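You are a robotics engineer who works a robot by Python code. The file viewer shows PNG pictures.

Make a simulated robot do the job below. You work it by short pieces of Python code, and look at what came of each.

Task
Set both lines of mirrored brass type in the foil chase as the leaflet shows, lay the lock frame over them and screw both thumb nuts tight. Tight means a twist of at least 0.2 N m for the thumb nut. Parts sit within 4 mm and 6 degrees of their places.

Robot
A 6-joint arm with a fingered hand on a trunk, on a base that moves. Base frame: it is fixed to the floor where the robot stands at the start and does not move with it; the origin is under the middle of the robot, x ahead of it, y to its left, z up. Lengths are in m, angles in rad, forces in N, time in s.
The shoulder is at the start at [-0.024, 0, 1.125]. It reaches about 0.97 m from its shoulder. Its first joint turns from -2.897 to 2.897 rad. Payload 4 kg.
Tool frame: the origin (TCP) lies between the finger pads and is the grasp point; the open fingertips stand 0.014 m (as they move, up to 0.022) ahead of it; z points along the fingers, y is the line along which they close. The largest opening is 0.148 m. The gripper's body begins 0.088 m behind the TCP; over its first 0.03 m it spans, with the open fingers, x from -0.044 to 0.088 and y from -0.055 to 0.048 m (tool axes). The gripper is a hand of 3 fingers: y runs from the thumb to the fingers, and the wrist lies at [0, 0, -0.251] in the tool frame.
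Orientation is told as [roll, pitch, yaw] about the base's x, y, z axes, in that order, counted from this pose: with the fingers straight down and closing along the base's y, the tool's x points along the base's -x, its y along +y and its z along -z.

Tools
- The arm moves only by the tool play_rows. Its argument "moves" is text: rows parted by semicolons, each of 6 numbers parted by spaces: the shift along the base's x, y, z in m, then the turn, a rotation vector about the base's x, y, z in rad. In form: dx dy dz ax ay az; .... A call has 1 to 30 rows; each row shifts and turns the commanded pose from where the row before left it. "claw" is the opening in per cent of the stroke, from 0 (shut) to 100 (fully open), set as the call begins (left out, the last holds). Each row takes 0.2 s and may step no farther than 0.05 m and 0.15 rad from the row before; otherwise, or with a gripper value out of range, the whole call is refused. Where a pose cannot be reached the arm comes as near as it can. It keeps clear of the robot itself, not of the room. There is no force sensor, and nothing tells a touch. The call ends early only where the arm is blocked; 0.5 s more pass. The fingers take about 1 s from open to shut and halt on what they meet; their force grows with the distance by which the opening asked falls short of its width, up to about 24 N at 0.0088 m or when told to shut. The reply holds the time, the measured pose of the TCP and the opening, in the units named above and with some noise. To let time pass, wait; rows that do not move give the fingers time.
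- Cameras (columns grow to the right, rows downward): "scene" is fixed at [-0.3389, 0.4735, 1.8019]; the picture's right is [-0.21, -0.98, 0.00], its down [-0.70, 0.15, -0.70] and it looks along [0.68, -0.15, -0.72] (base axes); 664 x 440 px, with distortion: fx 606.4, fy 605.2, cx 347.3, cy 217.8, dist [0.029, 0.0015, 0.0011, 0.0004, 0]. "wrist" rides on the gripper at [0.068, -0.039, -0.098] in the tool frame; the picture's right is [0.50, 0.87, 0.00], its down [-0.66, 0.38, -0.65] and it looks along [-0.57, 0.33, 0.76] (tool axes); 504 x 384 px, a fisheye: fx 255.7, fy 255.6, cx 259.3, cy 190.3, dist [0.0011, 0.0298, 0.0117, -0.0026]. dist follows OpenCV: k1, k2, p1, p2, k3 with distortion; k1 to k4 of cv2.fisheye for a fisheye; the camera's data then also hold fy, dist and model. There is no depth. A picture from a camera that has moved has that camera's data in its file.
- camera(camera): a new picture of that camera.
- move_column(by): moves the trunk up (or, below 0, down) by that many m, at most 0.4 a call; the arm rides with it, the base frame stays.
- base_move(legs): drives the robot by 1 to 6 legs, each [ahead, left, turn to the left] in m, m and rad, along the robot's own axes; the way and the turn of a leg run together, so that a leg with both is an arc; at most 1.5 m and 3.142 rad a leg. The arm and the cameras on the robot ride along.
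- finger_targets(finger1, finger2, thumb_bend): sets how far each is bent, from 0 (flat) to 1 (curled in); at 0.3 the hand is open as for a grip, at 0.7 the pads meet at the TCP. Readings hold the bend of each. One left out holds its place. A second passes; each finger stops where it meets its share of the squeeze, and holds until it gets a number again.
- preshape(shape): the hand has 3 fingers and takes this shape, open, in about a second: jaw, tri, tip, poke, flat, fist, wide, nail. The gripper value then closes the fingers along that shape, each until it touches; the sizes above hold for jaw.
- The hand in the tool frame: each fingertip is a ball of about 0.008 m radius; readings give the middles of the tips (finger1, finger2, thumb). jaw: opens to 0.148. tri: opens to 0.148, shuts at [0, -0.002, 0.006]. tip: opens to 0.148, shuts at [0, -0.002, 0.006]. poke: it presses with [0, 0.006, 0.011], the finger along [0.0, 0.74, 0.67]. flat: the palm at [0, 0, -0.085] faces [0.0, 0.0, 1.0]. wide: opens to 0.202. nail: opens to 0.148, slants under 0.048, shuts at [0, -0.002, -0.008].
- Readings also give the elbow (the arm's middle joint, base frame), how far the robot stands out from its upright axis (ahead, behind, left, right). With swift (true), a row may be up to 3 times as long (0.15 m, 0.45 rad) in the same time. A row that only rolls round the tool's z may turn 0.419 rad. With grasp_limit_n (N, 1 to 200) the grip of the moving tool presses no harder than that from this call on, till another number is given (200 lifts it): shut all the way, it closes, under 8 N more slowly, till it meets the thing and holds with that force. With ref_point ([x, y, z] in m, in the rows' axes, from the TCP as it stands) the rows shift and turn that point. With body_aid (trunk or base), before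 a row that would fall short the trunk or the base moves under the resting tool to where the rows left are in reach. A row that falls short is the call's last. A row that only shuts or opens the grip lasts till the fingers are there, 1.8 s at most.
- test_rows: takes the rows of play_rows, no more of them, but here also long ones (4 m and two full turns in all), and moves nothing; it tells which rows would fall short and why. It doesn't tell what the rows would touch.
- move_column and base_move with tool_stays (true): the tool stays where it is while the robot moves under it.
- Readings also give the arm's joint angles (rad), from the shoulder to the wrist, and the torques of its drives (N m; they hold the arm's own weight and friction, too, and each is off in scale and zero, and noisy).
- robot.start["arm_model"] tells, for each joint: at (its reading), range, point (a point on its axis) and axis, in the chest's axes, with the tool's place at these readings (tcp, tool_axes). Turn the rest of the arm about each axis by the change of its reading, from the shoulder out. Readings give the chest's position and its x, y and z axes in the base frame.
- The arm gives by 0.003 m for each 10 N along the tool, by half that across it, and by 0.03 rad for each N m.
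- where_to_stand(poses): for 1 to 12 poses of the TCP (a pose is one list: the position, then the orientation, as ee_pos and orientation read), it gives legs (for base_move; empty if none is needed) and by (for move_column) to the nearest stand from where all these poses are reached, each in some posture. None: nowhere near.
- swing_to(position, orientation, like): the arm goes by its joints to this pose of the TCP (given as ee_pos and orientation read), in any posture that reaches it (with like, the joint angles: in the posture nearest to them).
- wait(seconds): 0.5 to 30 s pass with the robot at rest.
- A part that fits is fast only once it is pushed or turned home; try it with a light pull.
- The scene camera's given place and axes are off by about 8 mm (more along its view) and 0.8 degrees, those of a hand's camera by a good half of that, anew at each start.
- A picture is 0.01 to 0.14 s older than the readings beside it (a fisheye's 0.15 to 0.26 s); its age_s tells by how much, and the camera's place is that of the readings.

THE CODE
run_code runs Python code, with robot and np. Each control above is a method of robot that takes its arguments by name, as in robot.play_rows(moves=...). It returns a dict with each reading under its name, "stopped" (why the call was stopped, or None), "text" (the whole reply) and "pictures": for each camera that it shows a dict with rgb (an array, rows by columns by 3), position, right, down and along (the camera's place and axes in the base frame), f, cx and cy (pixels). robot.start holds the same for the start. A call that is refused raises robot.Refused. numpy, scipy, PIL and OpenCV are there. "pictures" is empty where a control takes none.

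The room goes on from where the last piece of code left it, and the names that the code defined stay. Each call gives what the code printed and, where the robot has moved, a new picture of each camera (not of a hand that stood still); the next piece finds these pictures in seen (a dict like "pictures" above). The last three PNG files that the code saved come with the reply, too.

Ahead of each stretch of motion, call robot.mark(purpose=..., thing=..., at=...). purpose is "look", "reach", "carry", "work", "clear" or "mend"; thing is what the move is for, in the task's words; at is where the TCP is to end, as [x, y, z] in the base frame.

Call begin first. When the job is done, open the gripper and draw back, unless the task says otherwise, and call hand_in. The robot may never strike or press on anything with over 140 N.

Request:
begin()

```text
The code runs in /workdir/runs/start0.
clock: 0.0
ee_pos: [0.3425, 0.0465, 1.1499]
orientation: [0.001, -0.001, 0.002]
width: 0.1477
shape: jaw
bend: [0.3, 0.3, 0.3]
fingertips: [[0.0718, 0.0411, 0.0062], [-0.0707, 0.0409, 0.0066], [0.0001, -0.0821, 0.0064]]
joint angles: [-0.14, -0.136, 0.0, 1.974, -0.019, 1.173, -1.426]
joint torques: [-1.09, -8.6, -0.22, -6.45, -0.08, -0.01, -0.01]
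elbow: [0.0121, -0.0009, 1.498]
trunk travel left (down, up): [-0.275, 0.042]
robot x, y, heading: [-0.0008, 0.0029, 0.0]
stands out: [0.425, 0.278, 0.34, 0.26]
chest position: [-0.0534, 0.001, 1.129]
chest axes: [[0.9912, 0.0, -0.1322], [0.0, 1.0, 0.0], [0.1322, 0.0, 0.9912]]
at 0 s; pictures: scene, wrist
```

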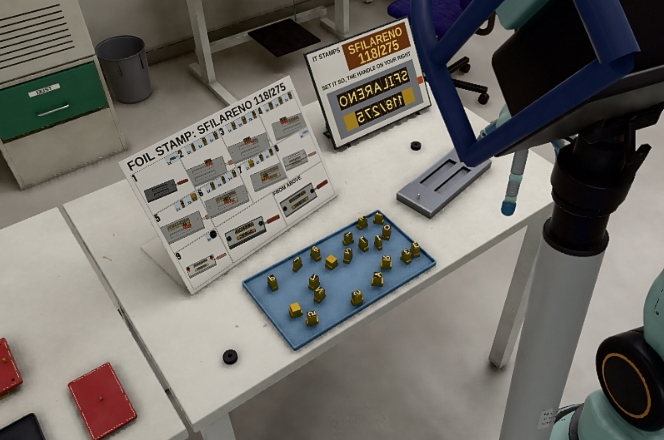

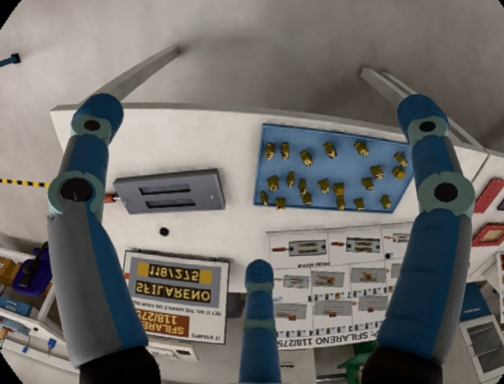

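```python
from PIL import Image
import cv2, json
S=robot.start
print(S.keys())
for k,v in S['pictures'].items():
    print(k,{a:(b if a!='rgb' else b.shape) for a,b in v.items()})
print(S['arm_model'])
def crop(img,box,s,name,interp=Image.LANCZOS):
    im=Image.fromarray(img).crop(box)
    im=im.resize((int(im.width*s),int(im.height*s)),interp); im.save(name)
sc=S['pictures']['scene']['rgb']; wr=S['pictures']['wrist']['rgb']
crop(sc,(110,60,350,300),5,'a.png')
crop(sc,(230,190,450,360),6,'b.png')
crop(sc,(290,10,510,230),5,'c.png')
```

```text
dict_keys(['stopped', 'text', 'clock', 'ee_pos', 'orientation', 'width', 'shape', 'bend', 'fingertips', 'joint angles', 'joint torques', 'elbow', 'trunk travel left (down, up)', 'robot x, y, heading', 'stands out', 'chest position', 'chest axes', 'pictures', 'arm_model'])
scene {'position': array([-0.3389,  0.4735,  1.8019]), 'right': array([-0.2139, -0.9769,  0.    ]), 'down': array([-0.6993,  0.1531, -0.6982]), 'along': array([ 0.6821, -0.1494, -0.7159]), 'f': 606.4, 'cx': 347.3, 'cy': 217.8, 'fy': 605.2, 'dist': array([0.029 , 0.0015, 0.0011, 0.0004, 0.    ]), 'model': 'radial', 'age_s': 0.043, 'rgb': (440, 664, 3)}
wrist {'position': array([0.273 , 0.006 , 1.2486]), 'right': array([-0.5019,  0.8649, -0.    ]), 'down': array([0.6545, 0.3798, 0.6538]), 'along': array([ 0.5655,  0.3282, -0.7567]), 'f': 255.7, 'cx': 259.3, 'cy': 190.3, 'fy': 255.6, 'dist': array([ 0.0011,  0.0298,  0.0117, -0.0026]), 'model': 'fisheye', 'age_s': 0.188, 'rgb': (384, 504, 3)}
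{'at': [-0.13875, -0.13561, 0.0, 1.97327, -0.0199, 1.17269, -1.42558], 'range': [[-2.86234, 2.86234], [-1.46608, 2.05949], [0.0, 0.0], [0.03491, 2.56563], [-2.86234, 2.86234], [-2.00713, 2.00713], [-3.00197, 3.00197]], 'point': [[0.03, 0.0, -0.1675], [0.03, 0.0, 0.0], [0.015, -0.0021, 0.1113], [0.0172, -0.0018, 0.3761], [0.1328, 0.0144, 0.3836], [0.3573, 0.0457, 0.3216], [0.3666, 0.0457, 0.2522]], 'axis': [[0.0, 0.0, -1.0], [-0.1383, 0.9904, 0.0], [0.0, 0.0, 0.0], [-0.1383, 0.9904, 0.0], [0.9553, 0.1334, -0.2637], [-0.1435, 0.9895, -0.0191], [0.1322, 0.0, -0.9912]], 'slides': [False, False, False, False, False, False, False], 'tcp': [0.3904, 0.0457, 0.0732], 'tool_axes': [[-0.9912, -0.0001, -0.1322], [-0.0001, 1.0, 0.0], [0.1322, 0.0, -0.9912]]}
at 0 s; pictures: a.png, b.png, c.png
```

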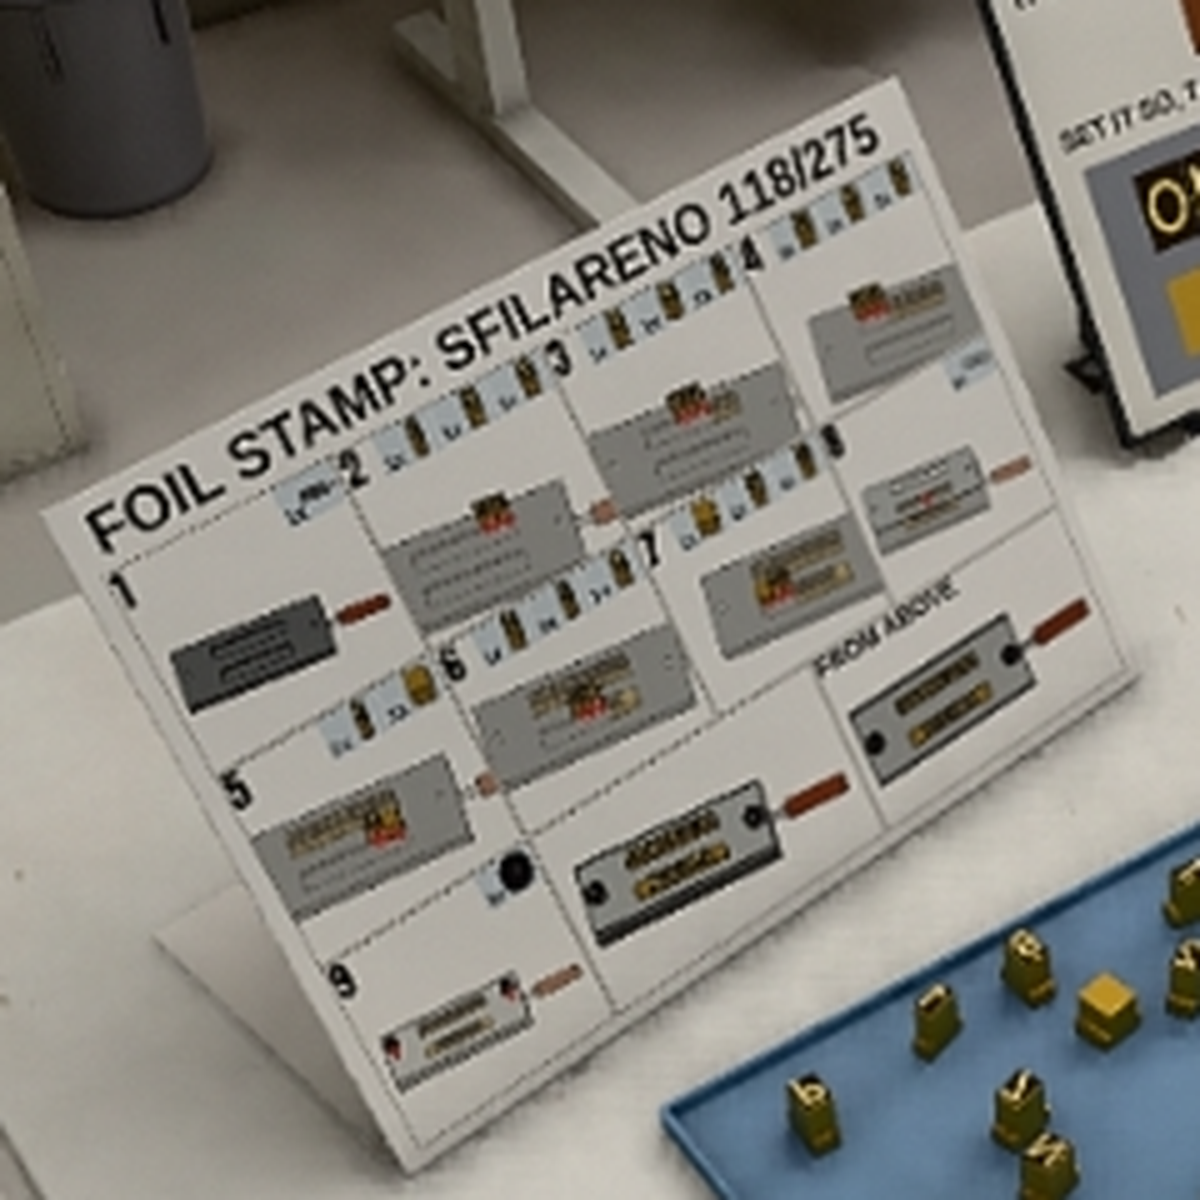

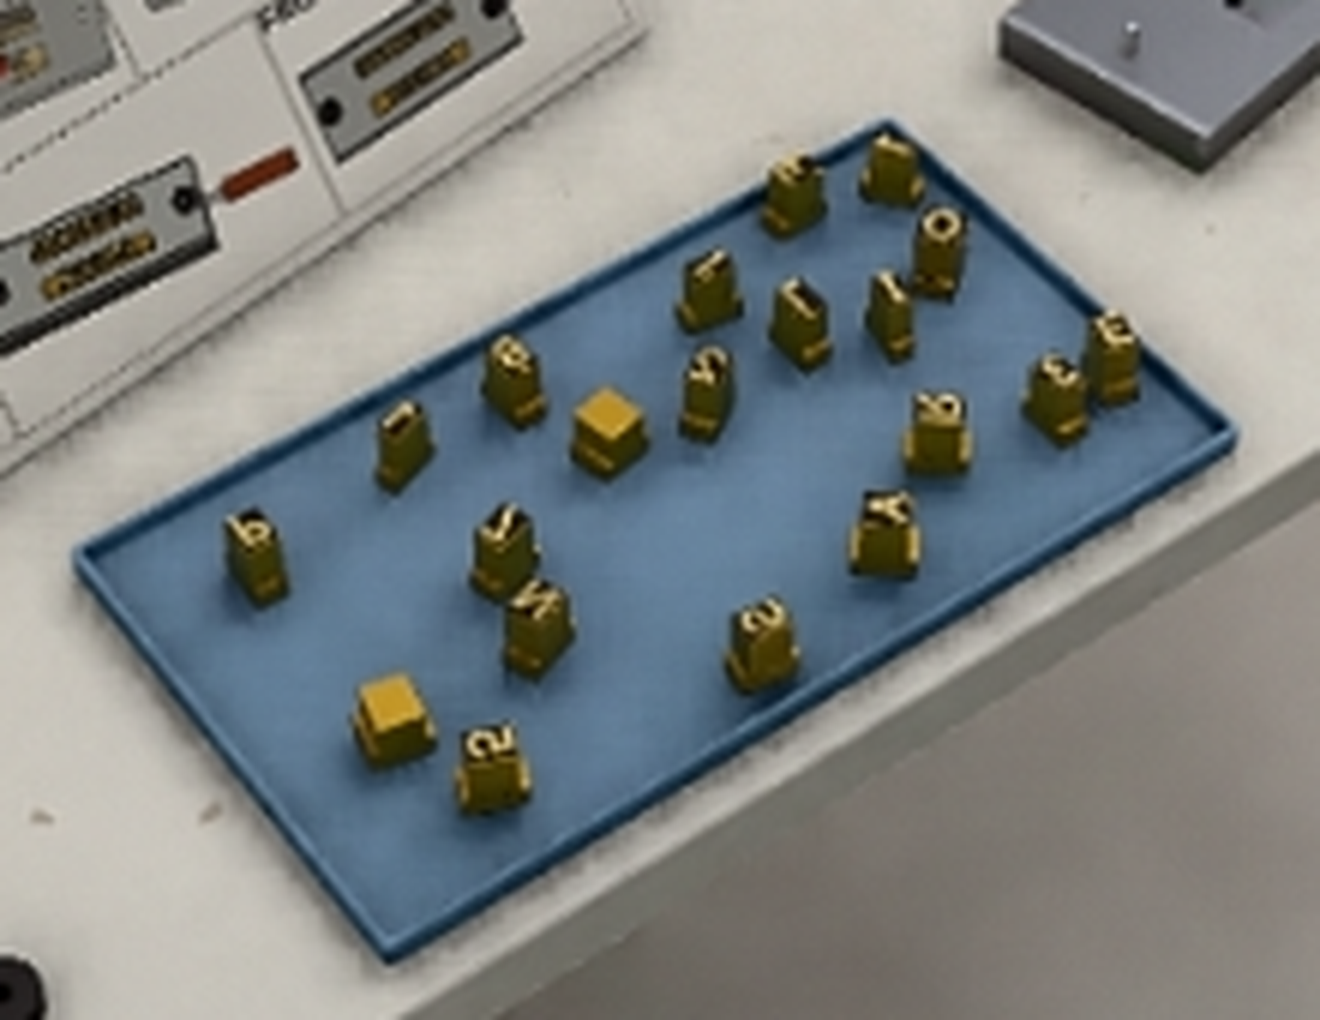

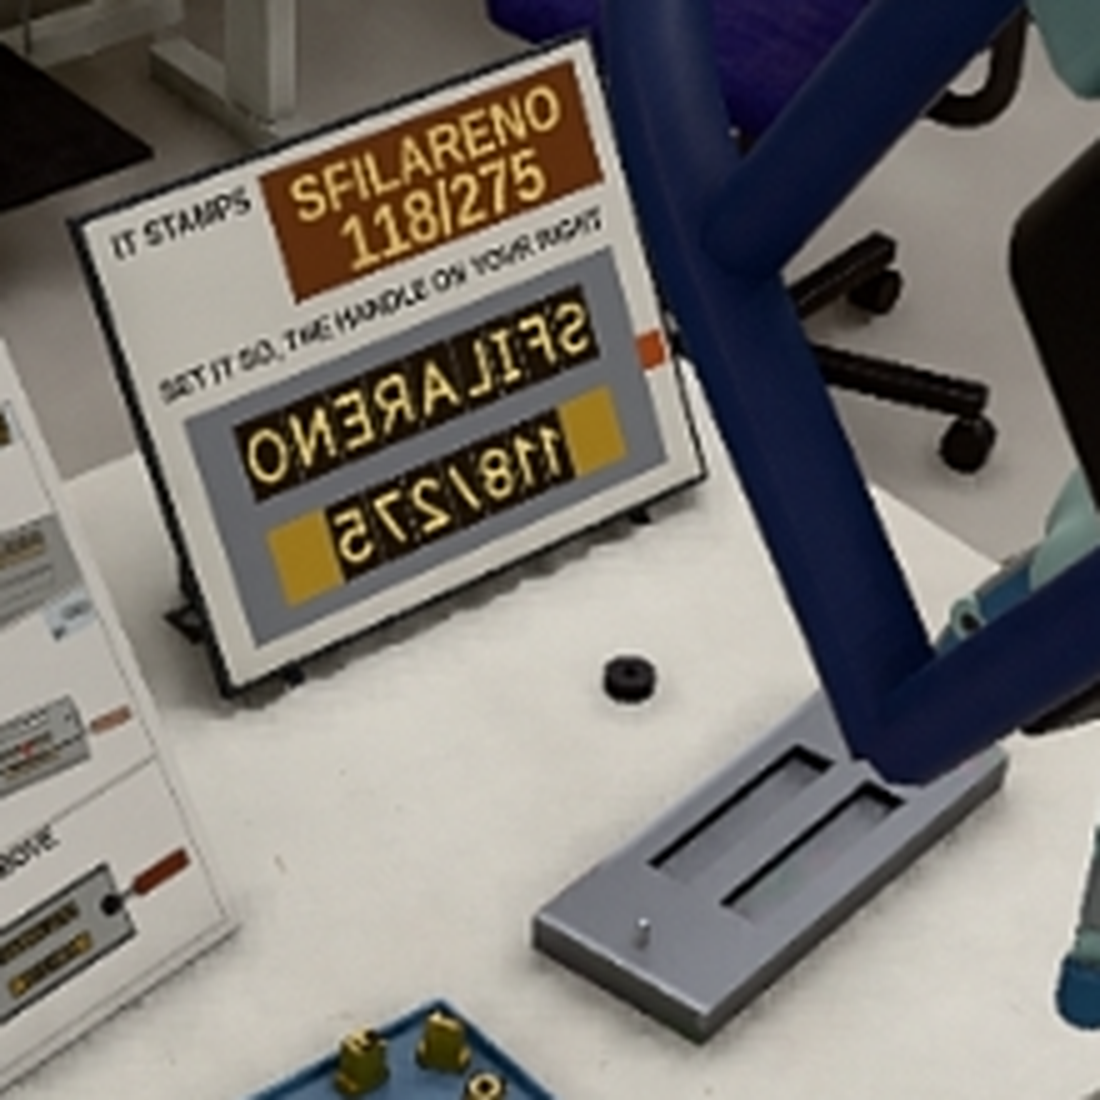

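```python
crop(wr,(240,110,430,225),7,'a.png')
crop(wr,(250,220,430,360),7,'b.png')
crop(wr,(0,80,260,350),4.5,'c.png')
```

```text
at 0 s; pictures: a.png, b.png, c.png
```

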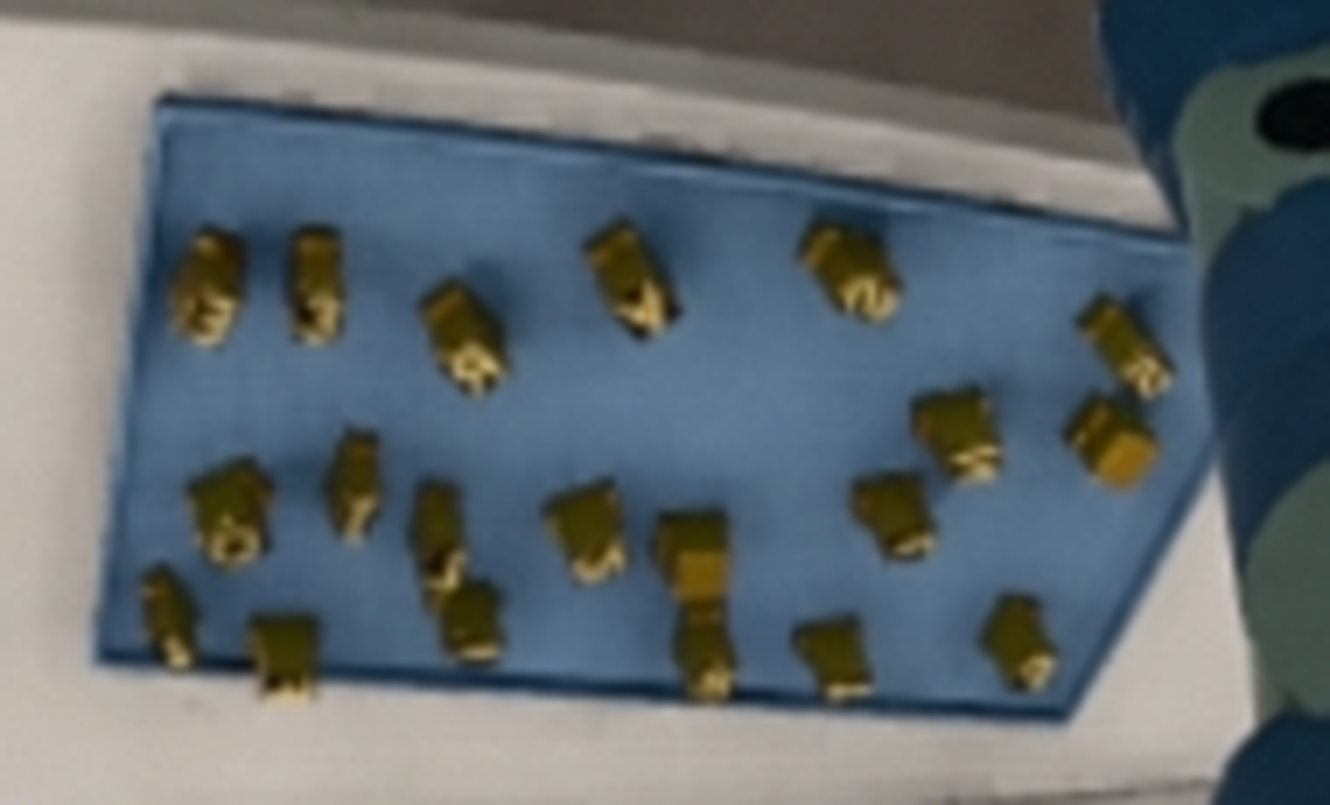

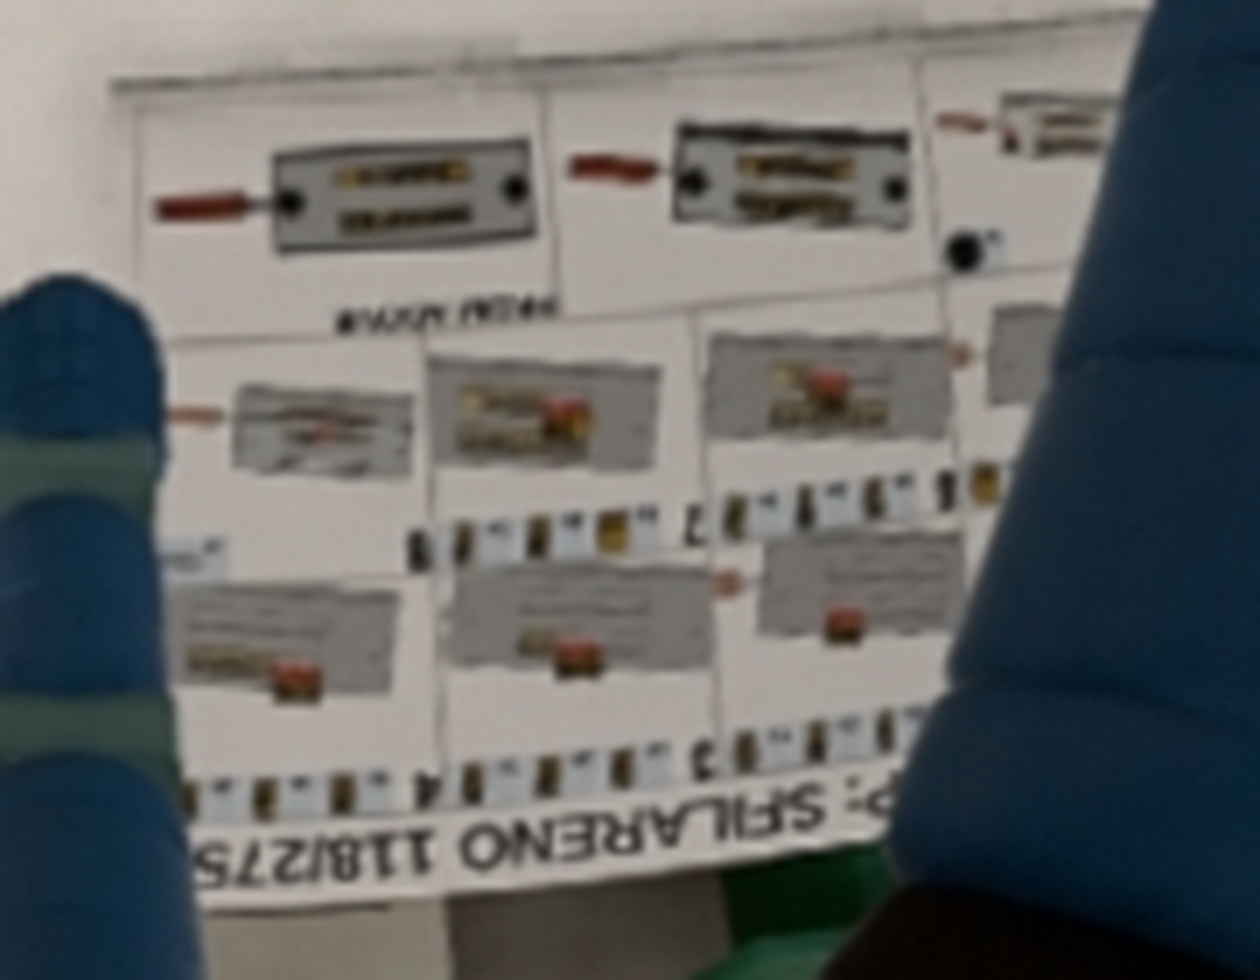

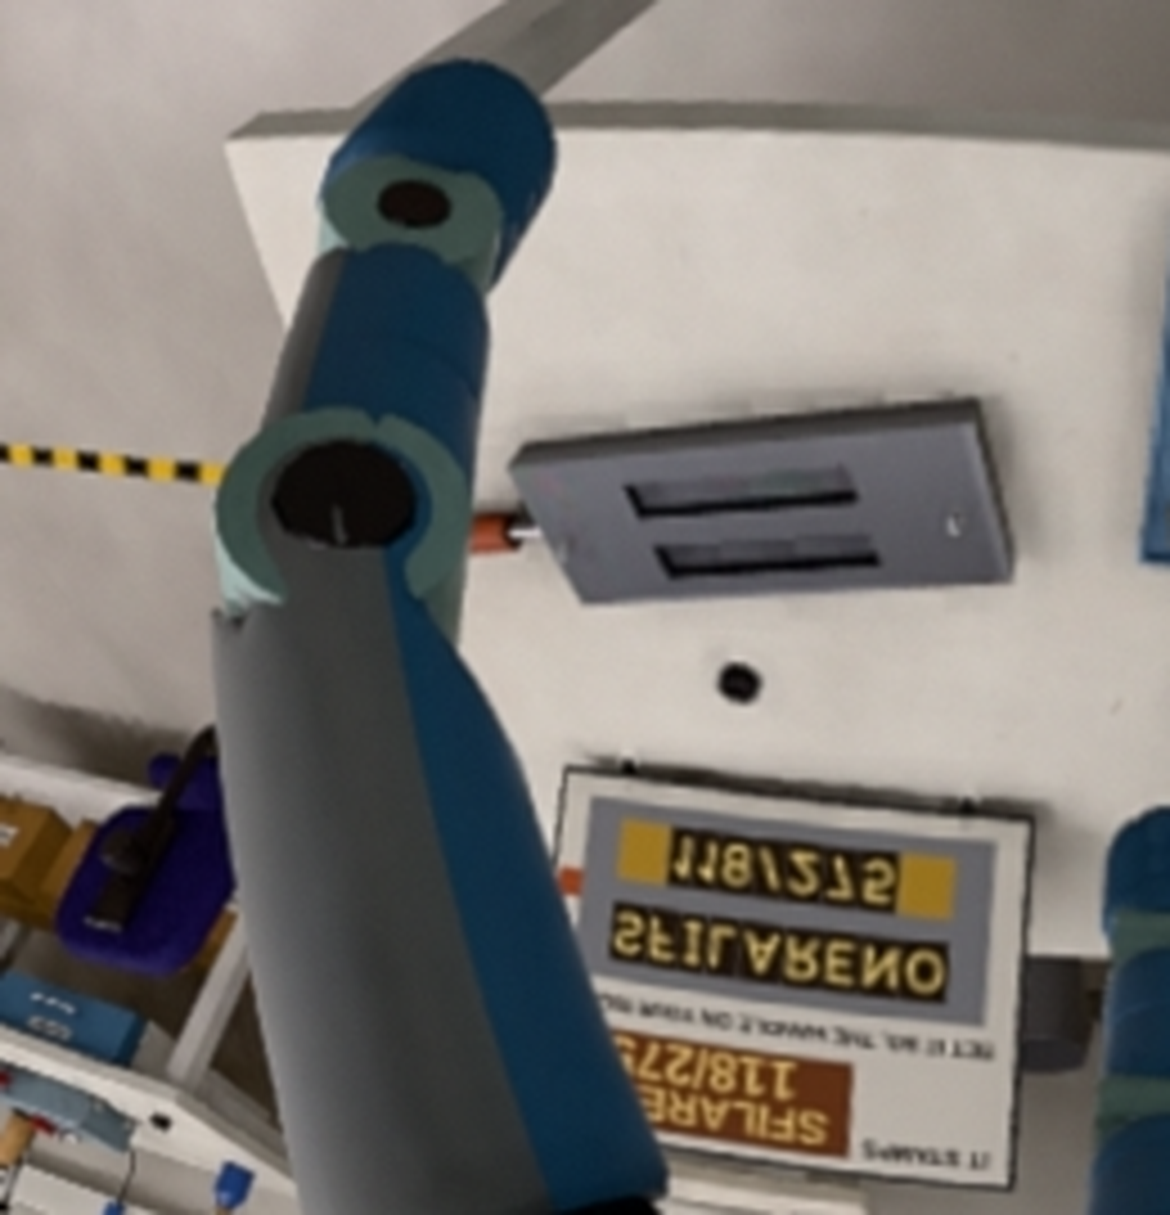

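```python
def grab(cam,n=8):
    ps=[robot.camera(camera=cam)['pictures'][cam] for i in range(n)]
    p=dict(ps[-1]); p['rgb']=np.clip(np.mean([q['rgb'].astype(float) for q in ps],0)+.5,0,255).astype(np.uint8)
    p['all']=[q['rgb'] for q in ps]
    for k in ('position','right','down','along'): p[k]=np.mean([q[k] for q in ps],0)
    return p
r=robot.camera(camera='scene'); print(r['text'])
sc0=grab('scene',12); wr0=grab('wrist',12)
print(np.std([a.astype(float) for a in sc0['all']],0).mean(),np.std([a.astype(float) for a in wr0['all']],0).mean())
crop(sc0['rgb'],(0,0,664,440),2.4,'a.png')
crop(wr0['rgb'],(0,0,504,384),3,'b.png')
```

```text
taken
0.7280028356543695 5.84198117231436
at 0 s; pictures: a.png, b.png
```

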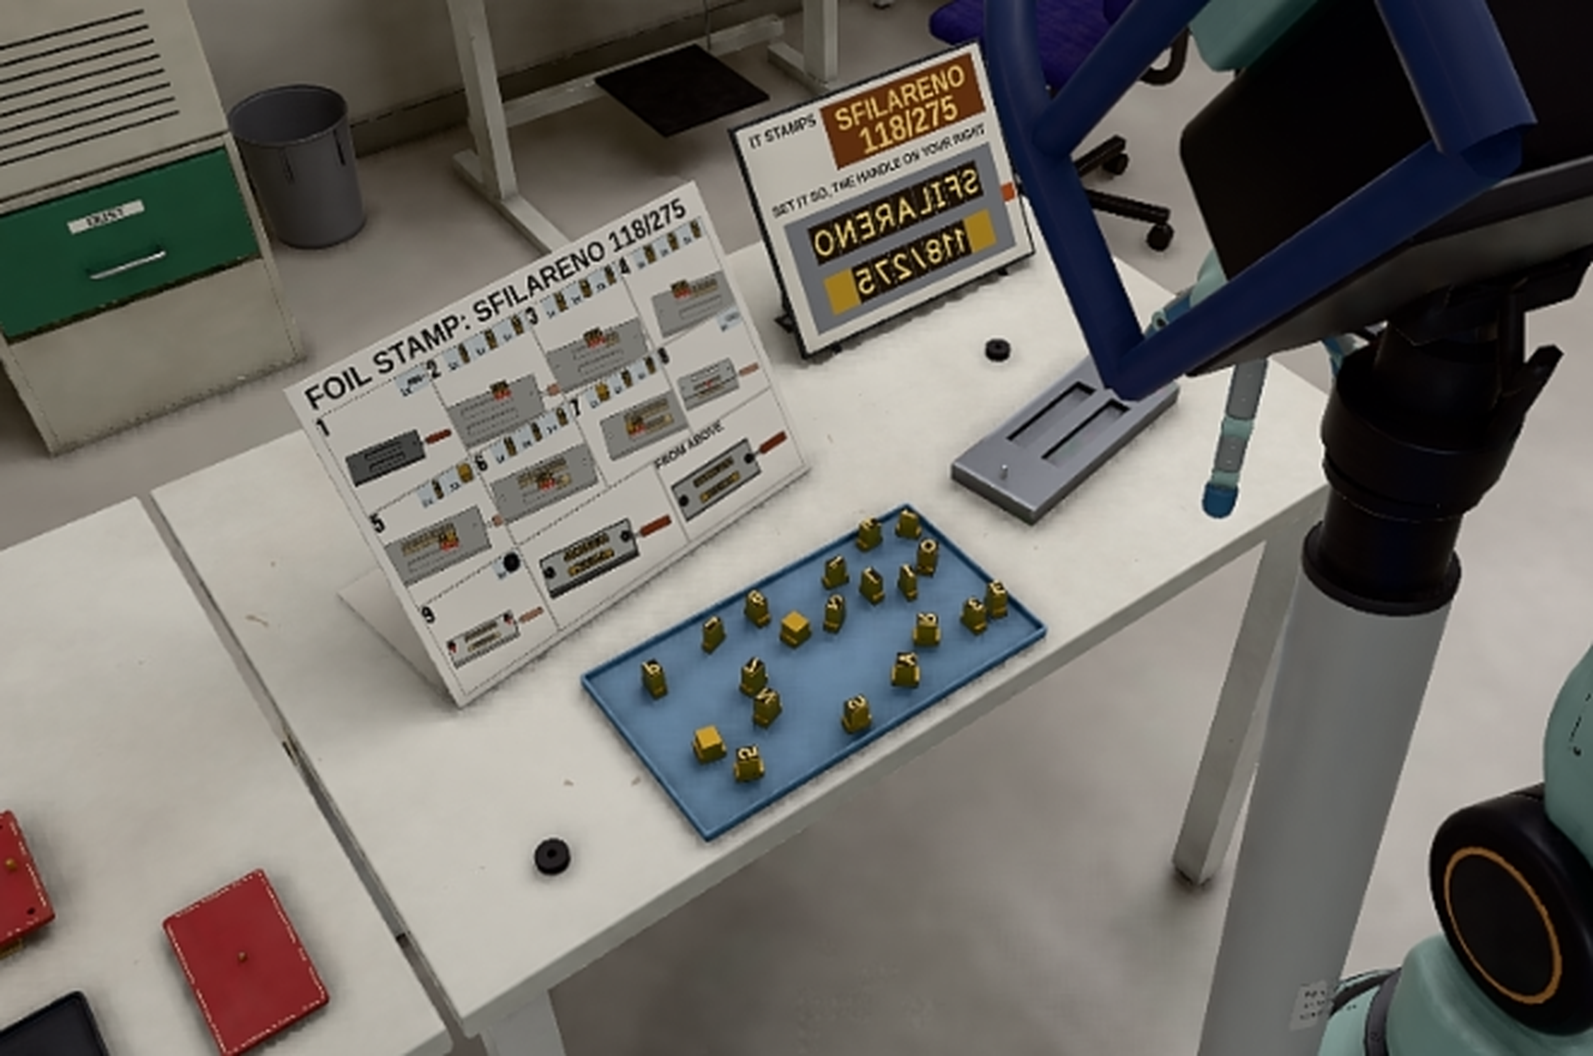

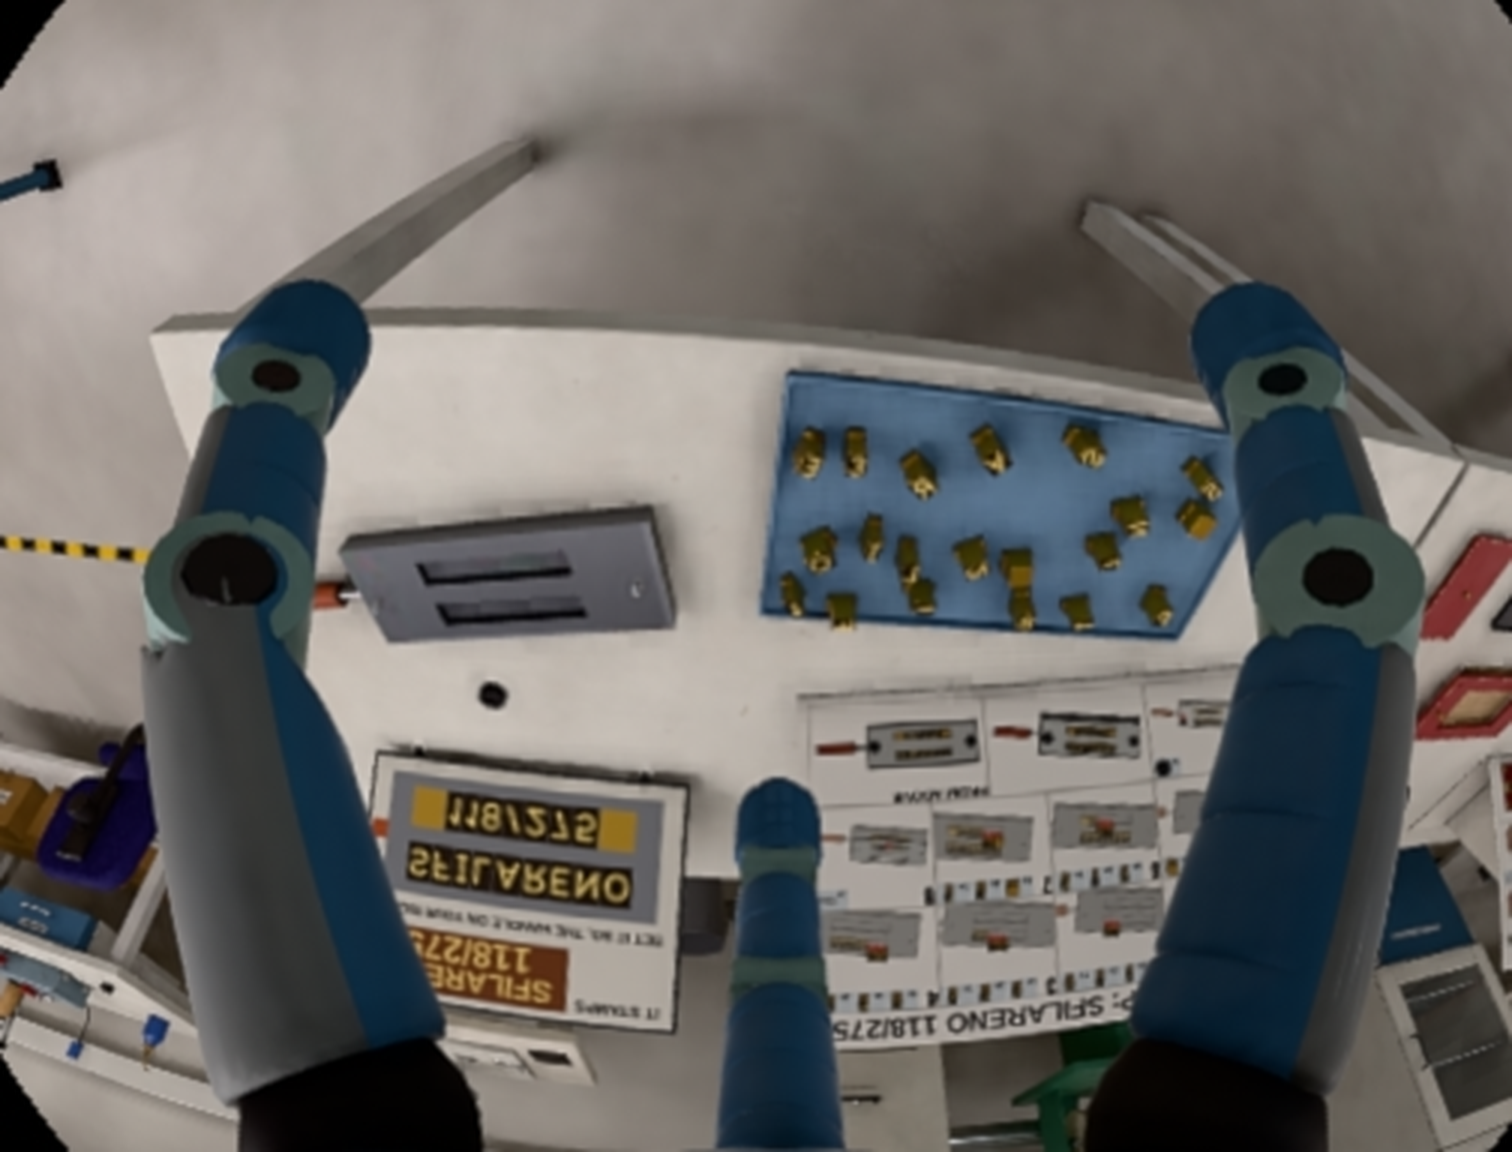

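```python
from scipy.spatial.transform import Rotation as Rot
def camR(p):
    R=np.array([p['right'],p['down'],p['along']],float)
    u,_,vt=np.linalg.svd(R); return u@vt   # rows: camera axes
def proj(p,X):
    X=np.asarray(X,float); sh=X.shape[:-1]; X=X.reshape(-1,3)
    c=(X-p['position'])@camR(p).T
    d=p['dist']
    if p['model']=='fisheye':
        r=np.hypot(c[:,0],c[:,1]); th=np.arctan2(r,c[:,2]); t2=th*th
        td=th*(1+d[0]*t2+d[1]*t2**2+d[2]*t2**3+d[3]*t2**4)
        s=td/np.maximum(r,1e-12); x=c[:,0]*s; y=c[:,1]*s
    else:
        a=c[:,0]/c[:,2]; b=c[:,1]/c[:,2]; r2=a*a+b*b
        k=1+d[0]*r2+d[1]*r2*r2+d[4]*r2**3
        x=a*k+2*d[2]*a*b+d[3]*(r2+2*a*a); y=b*k+d[2]*(r2+2*b*b)+2*d[3]*a*b
    return np.stack([p['f']*x+p['cx'],p['fy']*y+p['cy']],-1).reshape(sh+(2,))
def ray(p,uv):
    uv=np.asarray(uv,float).reshape(-1,2)
    d=p['dist']
    x=(uv[:,0]-p['cx'])/p['f']; y=(uv[:,1]-p['cy'])/p['fy']
    if p['model']=='fisheye':
        td=np.hypot(x,y); th=td.copy()
        for i in range(20):
            t2=th*th
            f=th*(1+d[0]*t2+d[1]*t2**2+d[2]*t2**3+d[3]*t2**4)-td
            df=1+3*d[0]*t2+5*d[1]*t2**2+7*d[2]*t2**3+9*d[3]*t2**4
            th-=f/df
        s=np.sin(th)/np.maximum(td,1e-12)
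        c=np.stack([x*s,y*s,np.cos(th)],-1)
    else:
        K=np.array([[p['f'],0,p['cx']],[0,p['fy'],p['cy']],[0,0,1]])
        n=cv2.undistortPoints(uv.reshape(-1,1,2),K,np.array(d)).reshape(-1,2)
        c=np.c_[n,np.ones(len(n))]; c/=np.linalg.norm(c,axis=1)[:,None]
    return c@camR(p)
def onz(p,uv,z):
    d=ray(p,uv); t=(z-p['position'][2])/d[:,2]
    return np.squeeze(p['position']+d*t[:,None])
def tri(obs):
    A=np.zeros((3,3)); b=np.zeros(3)
    for p,uv in obs:
        d=ray(p,uv)[0]; M=np.eye(3)-np.outer(d,d); A+=M; b+=M@p['position']
    X=np.linalg.solve(A,b)
    return X,[np.round(proj(p,X)-uv,1) for p,uv in obs]
def ortho(p,z,c,size,res,ang=0,interp=cv2.INTER_CUBIC):
    # picture: up = +x (turned by ang), right = -y
    w=int(size[0]/res); h=int(size[1]/res)
    U,V=np.meshgrid((np.arange(w)-w/2)*res,(np.arange(h)-h/2)*res)
    ex=np.array([np.cos(ang),np.sin(ang)]); ey=np.array([-np.sin(ang),np.cos(ang)])
    XY=np.array(c[:2])-V[...,None]*ex-U[...,None]*ey
    uv=proj(p,np.dstack([XY,np.full(U.shape,z)])).astype(np.float32)
    return cv2.remap(p['rgb'],uv[...,0],uv[...,1],interp)
def save(a,n): Image.fromarray(a).save(n)
for n,a,b in [('nut',(997,349),(492,695)),('tray1',(1046,630),(788,371)),('tray2',(907,504),(761,614)),('tray3',(582,681),(1180,639)),('ch1',(1031,508),(653,518)),('ch2',(951,465),(672,627)),('leaf',(809,468),(797,696))]:
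    print(n,tri([(sc0,np.array(a)/2.4-.5),(wr0,np.array(b)/3-.5)]))
print([a.mean() for a in wr0['all']])
```

```text
nut (array([0.82469184, 0.04007568, 0.82687053]), [array([ 0.4, -4.6]), array([ 2.3, -3.8])])
tray1 (array([0.44708382, 0.11313363, 0.8082236 ]), [array([-2.3, -2.8]), array([-0., -4.])])
tray2 (array([0.62098958, 0.19527146, 0.82226437]), [array([-1.3, -4.6]), array([ 1.3, -4.7])])
tray3 (array([0.4686988 , 0.52111064, 0.82548215]), [array([-1.8, -4.8]), array([ 0.8, -4. ])])
ch1 (array([0.57822586, 0.08524995, 0.8294806 ]), [array([-1.3, -2.9]), array([ 0.6, -3.5])])
ch2 (array([0.65993635, 0.14053737, 0.82884809]), [array([-1. , -5.2]), array([ 1.7, -5.1])])
leaf (array([0.69799523, 0.27439156, 0.81472593]), [array([-0.8, -4.5]), array([ 1.4, -3.9])])
[np.float64(106.31056582065696), np.float64(101.22240995645943), np.float64(103.90175643463404), np.float64(96.71948715828924), np.float64(107.1718887786596), np.float64(104.44918774801587), np.float64(104.12800719246032), np.float64(103.11091132054673), np.float64(115.95063450727513), np.float64(106.36653645833333), np.float64(116.07695036926808), np.float64(97.16303598985891)]
at 0 s; pictures: none, as the robot has not moved
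```

```python
save(ortho(sc0,0.81,(0.6,0.15),(1.4,1.0),0.001),'a.png')
save(ortho(wr0,0.81,(0.6,0.15),(1.4,1.0),0.001),'b.png')
```

```text
at 0 s; pictures: a.png, b.png
```

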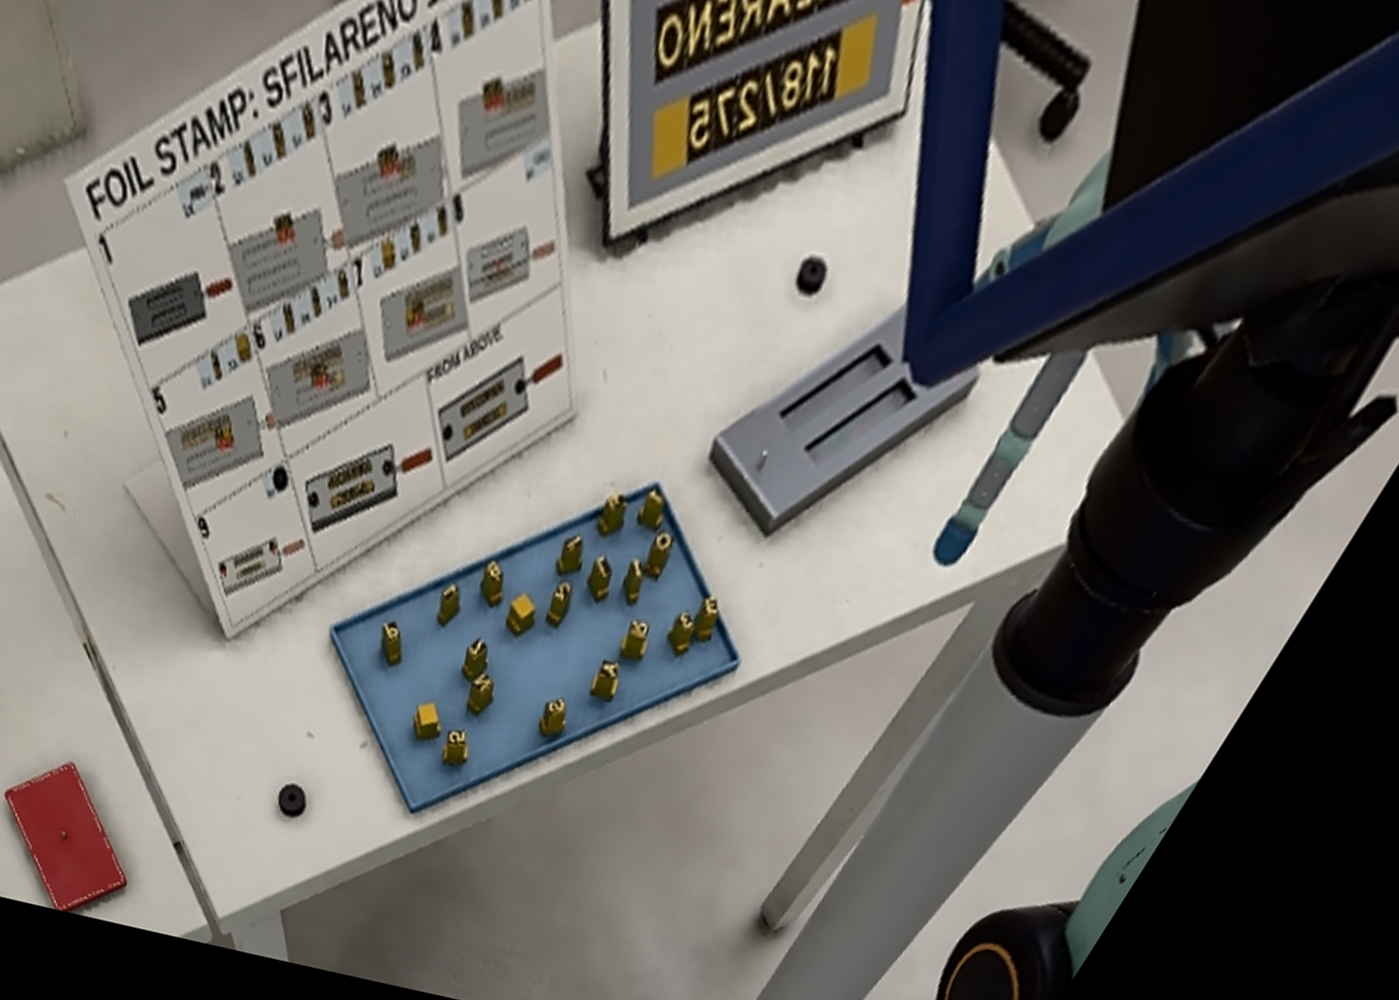

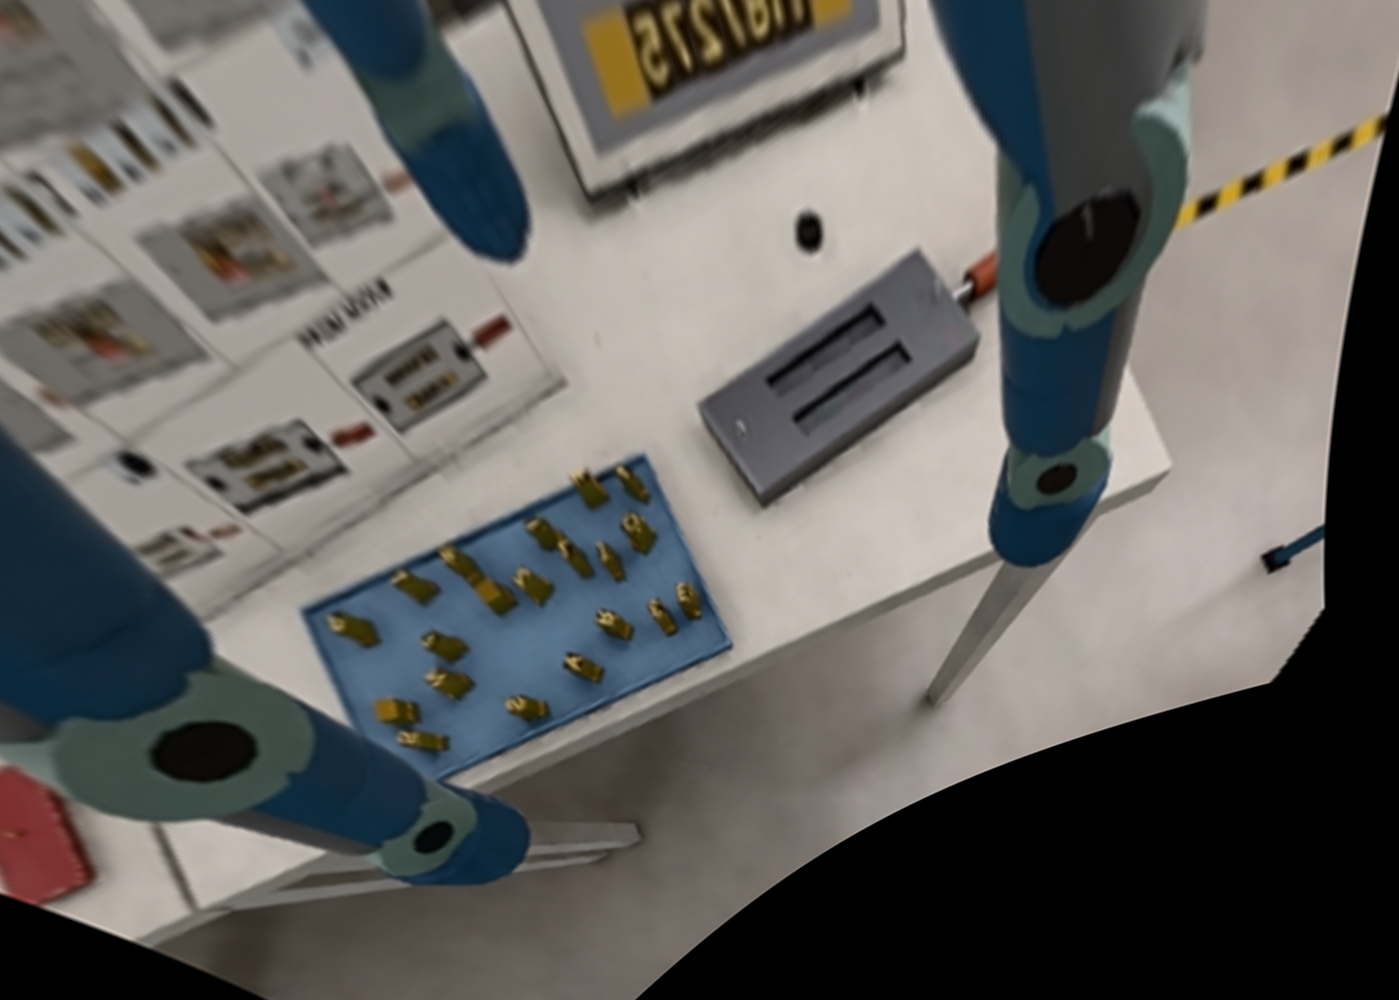

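```python
crop(sc0['rgb'],(0,320,160,440),7,'a.png')
crop(wr0['rgb'],(440,130,504,300),7,'b.png')
# rectify leaflet
src=np.float32([(285,390),(696,181),(809,468),(460,707)])/2.4-.5
H=cv2.getPerspectiveTransform(np.float32([(0,0),(1600,0),(1600,1130),(0,1130)]),src)
save(cv2.warpPerspective(sc0['rgb'],H,(1600,1130),flags=cv2.INTER_LANCZOS4|cv2.WARP_INVERSE_MAP),'c.png')
```

```text
at 0 s; pictures: a.png, b.png, c.png
```

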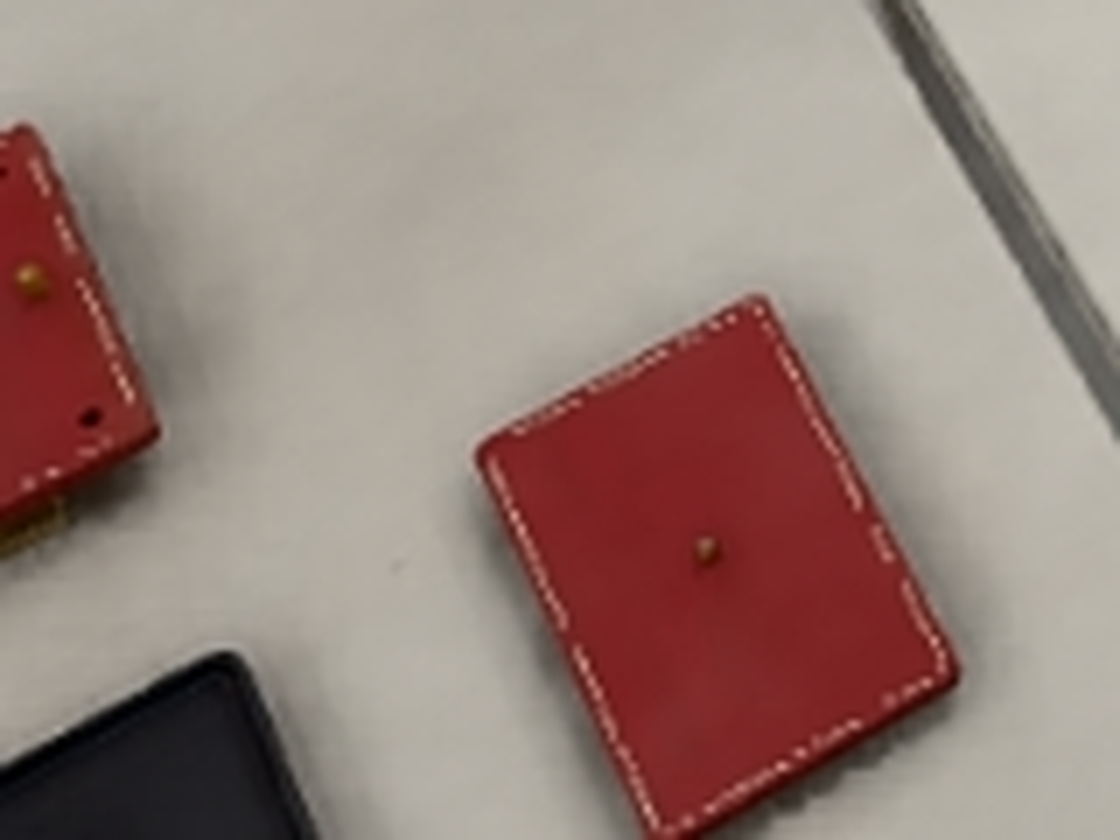

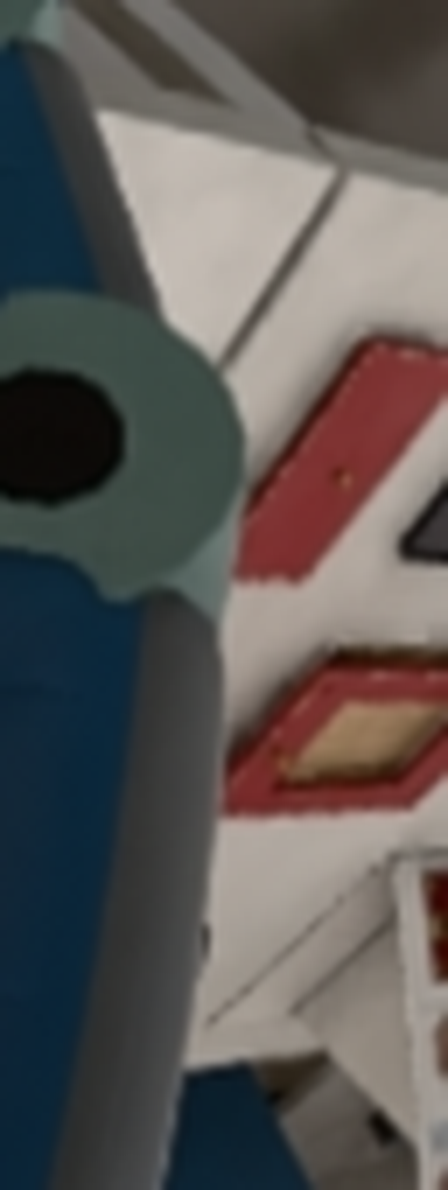

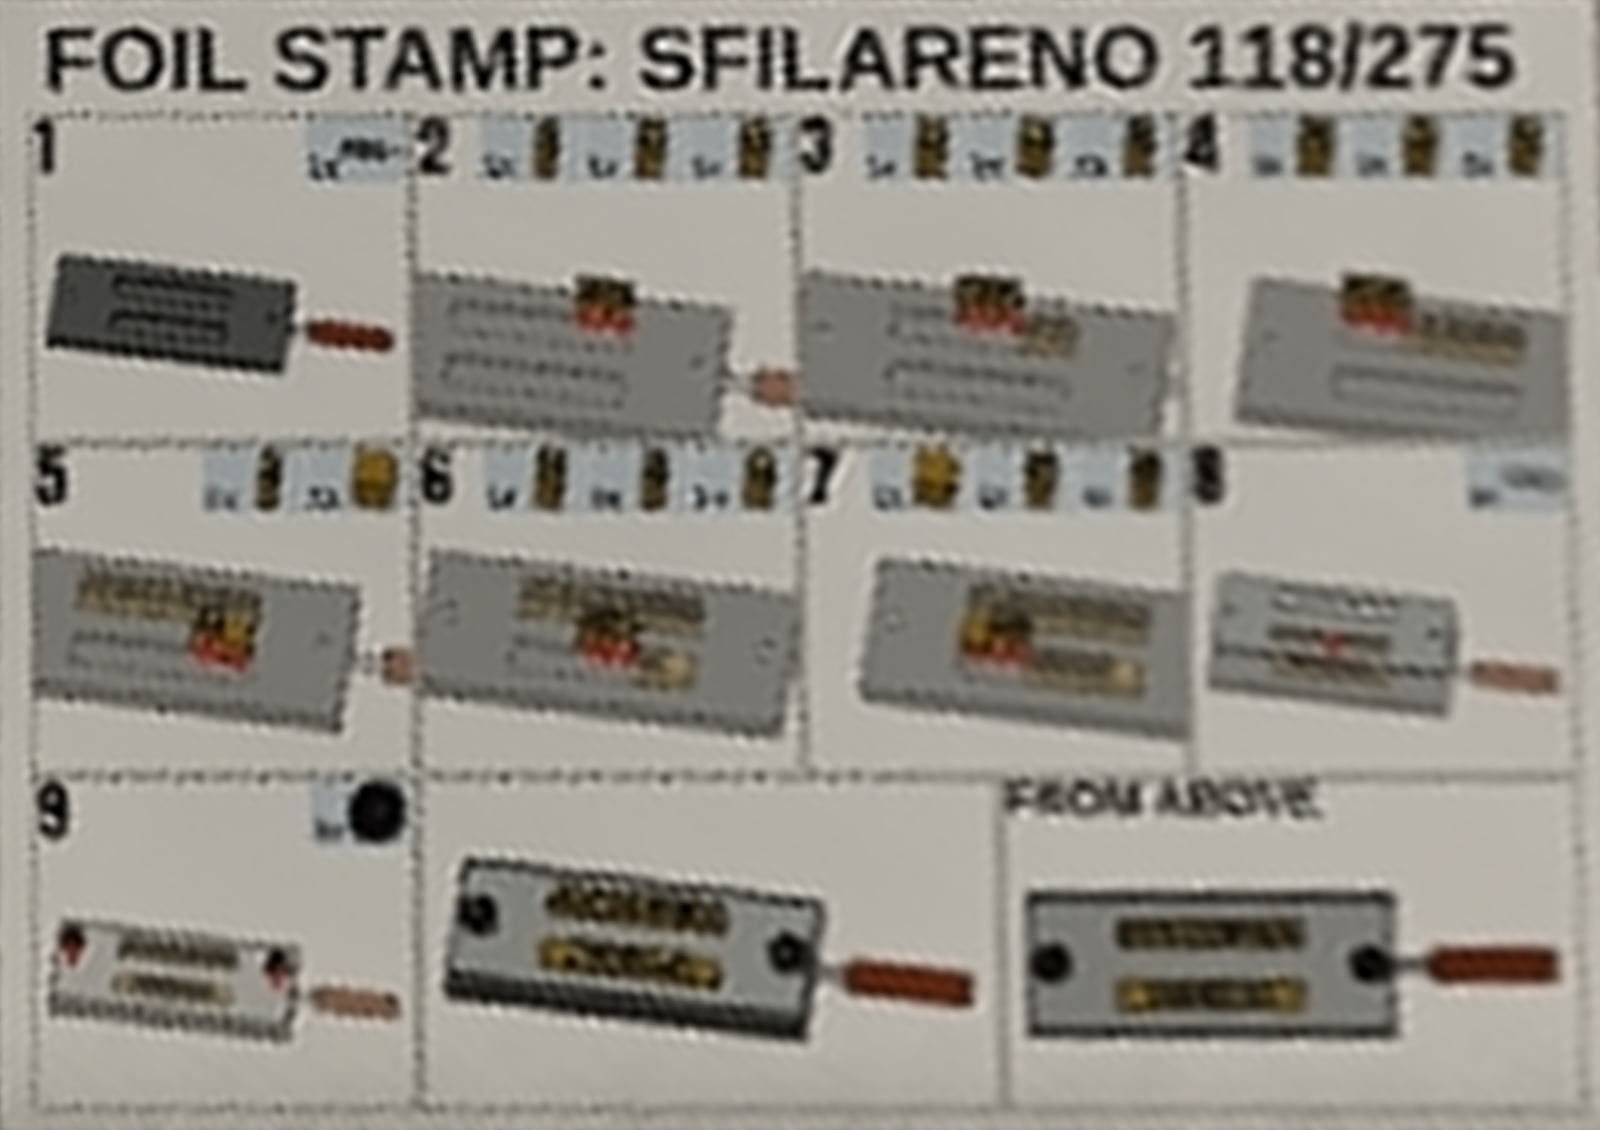

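```python
import time
poses=[[0.83,0.04,0.83,0,0,0.5],[0.30,0.56,0.83,0,0,0.5],[0.64,0.10,0.84,0,0,2.0],[0.78,-0.08,0.84,0,0,-1.0],[0.45,0.46,0.84,0,0,0],[0.47,0.15,0.84,0,0,1],[0.60,0.2,0.84,0,0,2],[0.7,0.02,0.95,0,0,1]]
r=robot.where_to_stand(poses=poses); print(r)
for z in (0.845,):
    save(ortho(sc0,z,(0.44,0.325),(0.42,0.24),0.0003,ang=np.radians(25),interp=cv2.INTER_LANCZOS4),'a.png')
```

```text
{'stopped': None, 'text': 'legs: [[0.225, 0.0, 0.0]]\nby: 0.0', 'legs': [[0.225, 0.0, 0.0]], 'by': 0.0, 'pictures': {}}
at 0 s; pictures: scene, wrist, a.png
```

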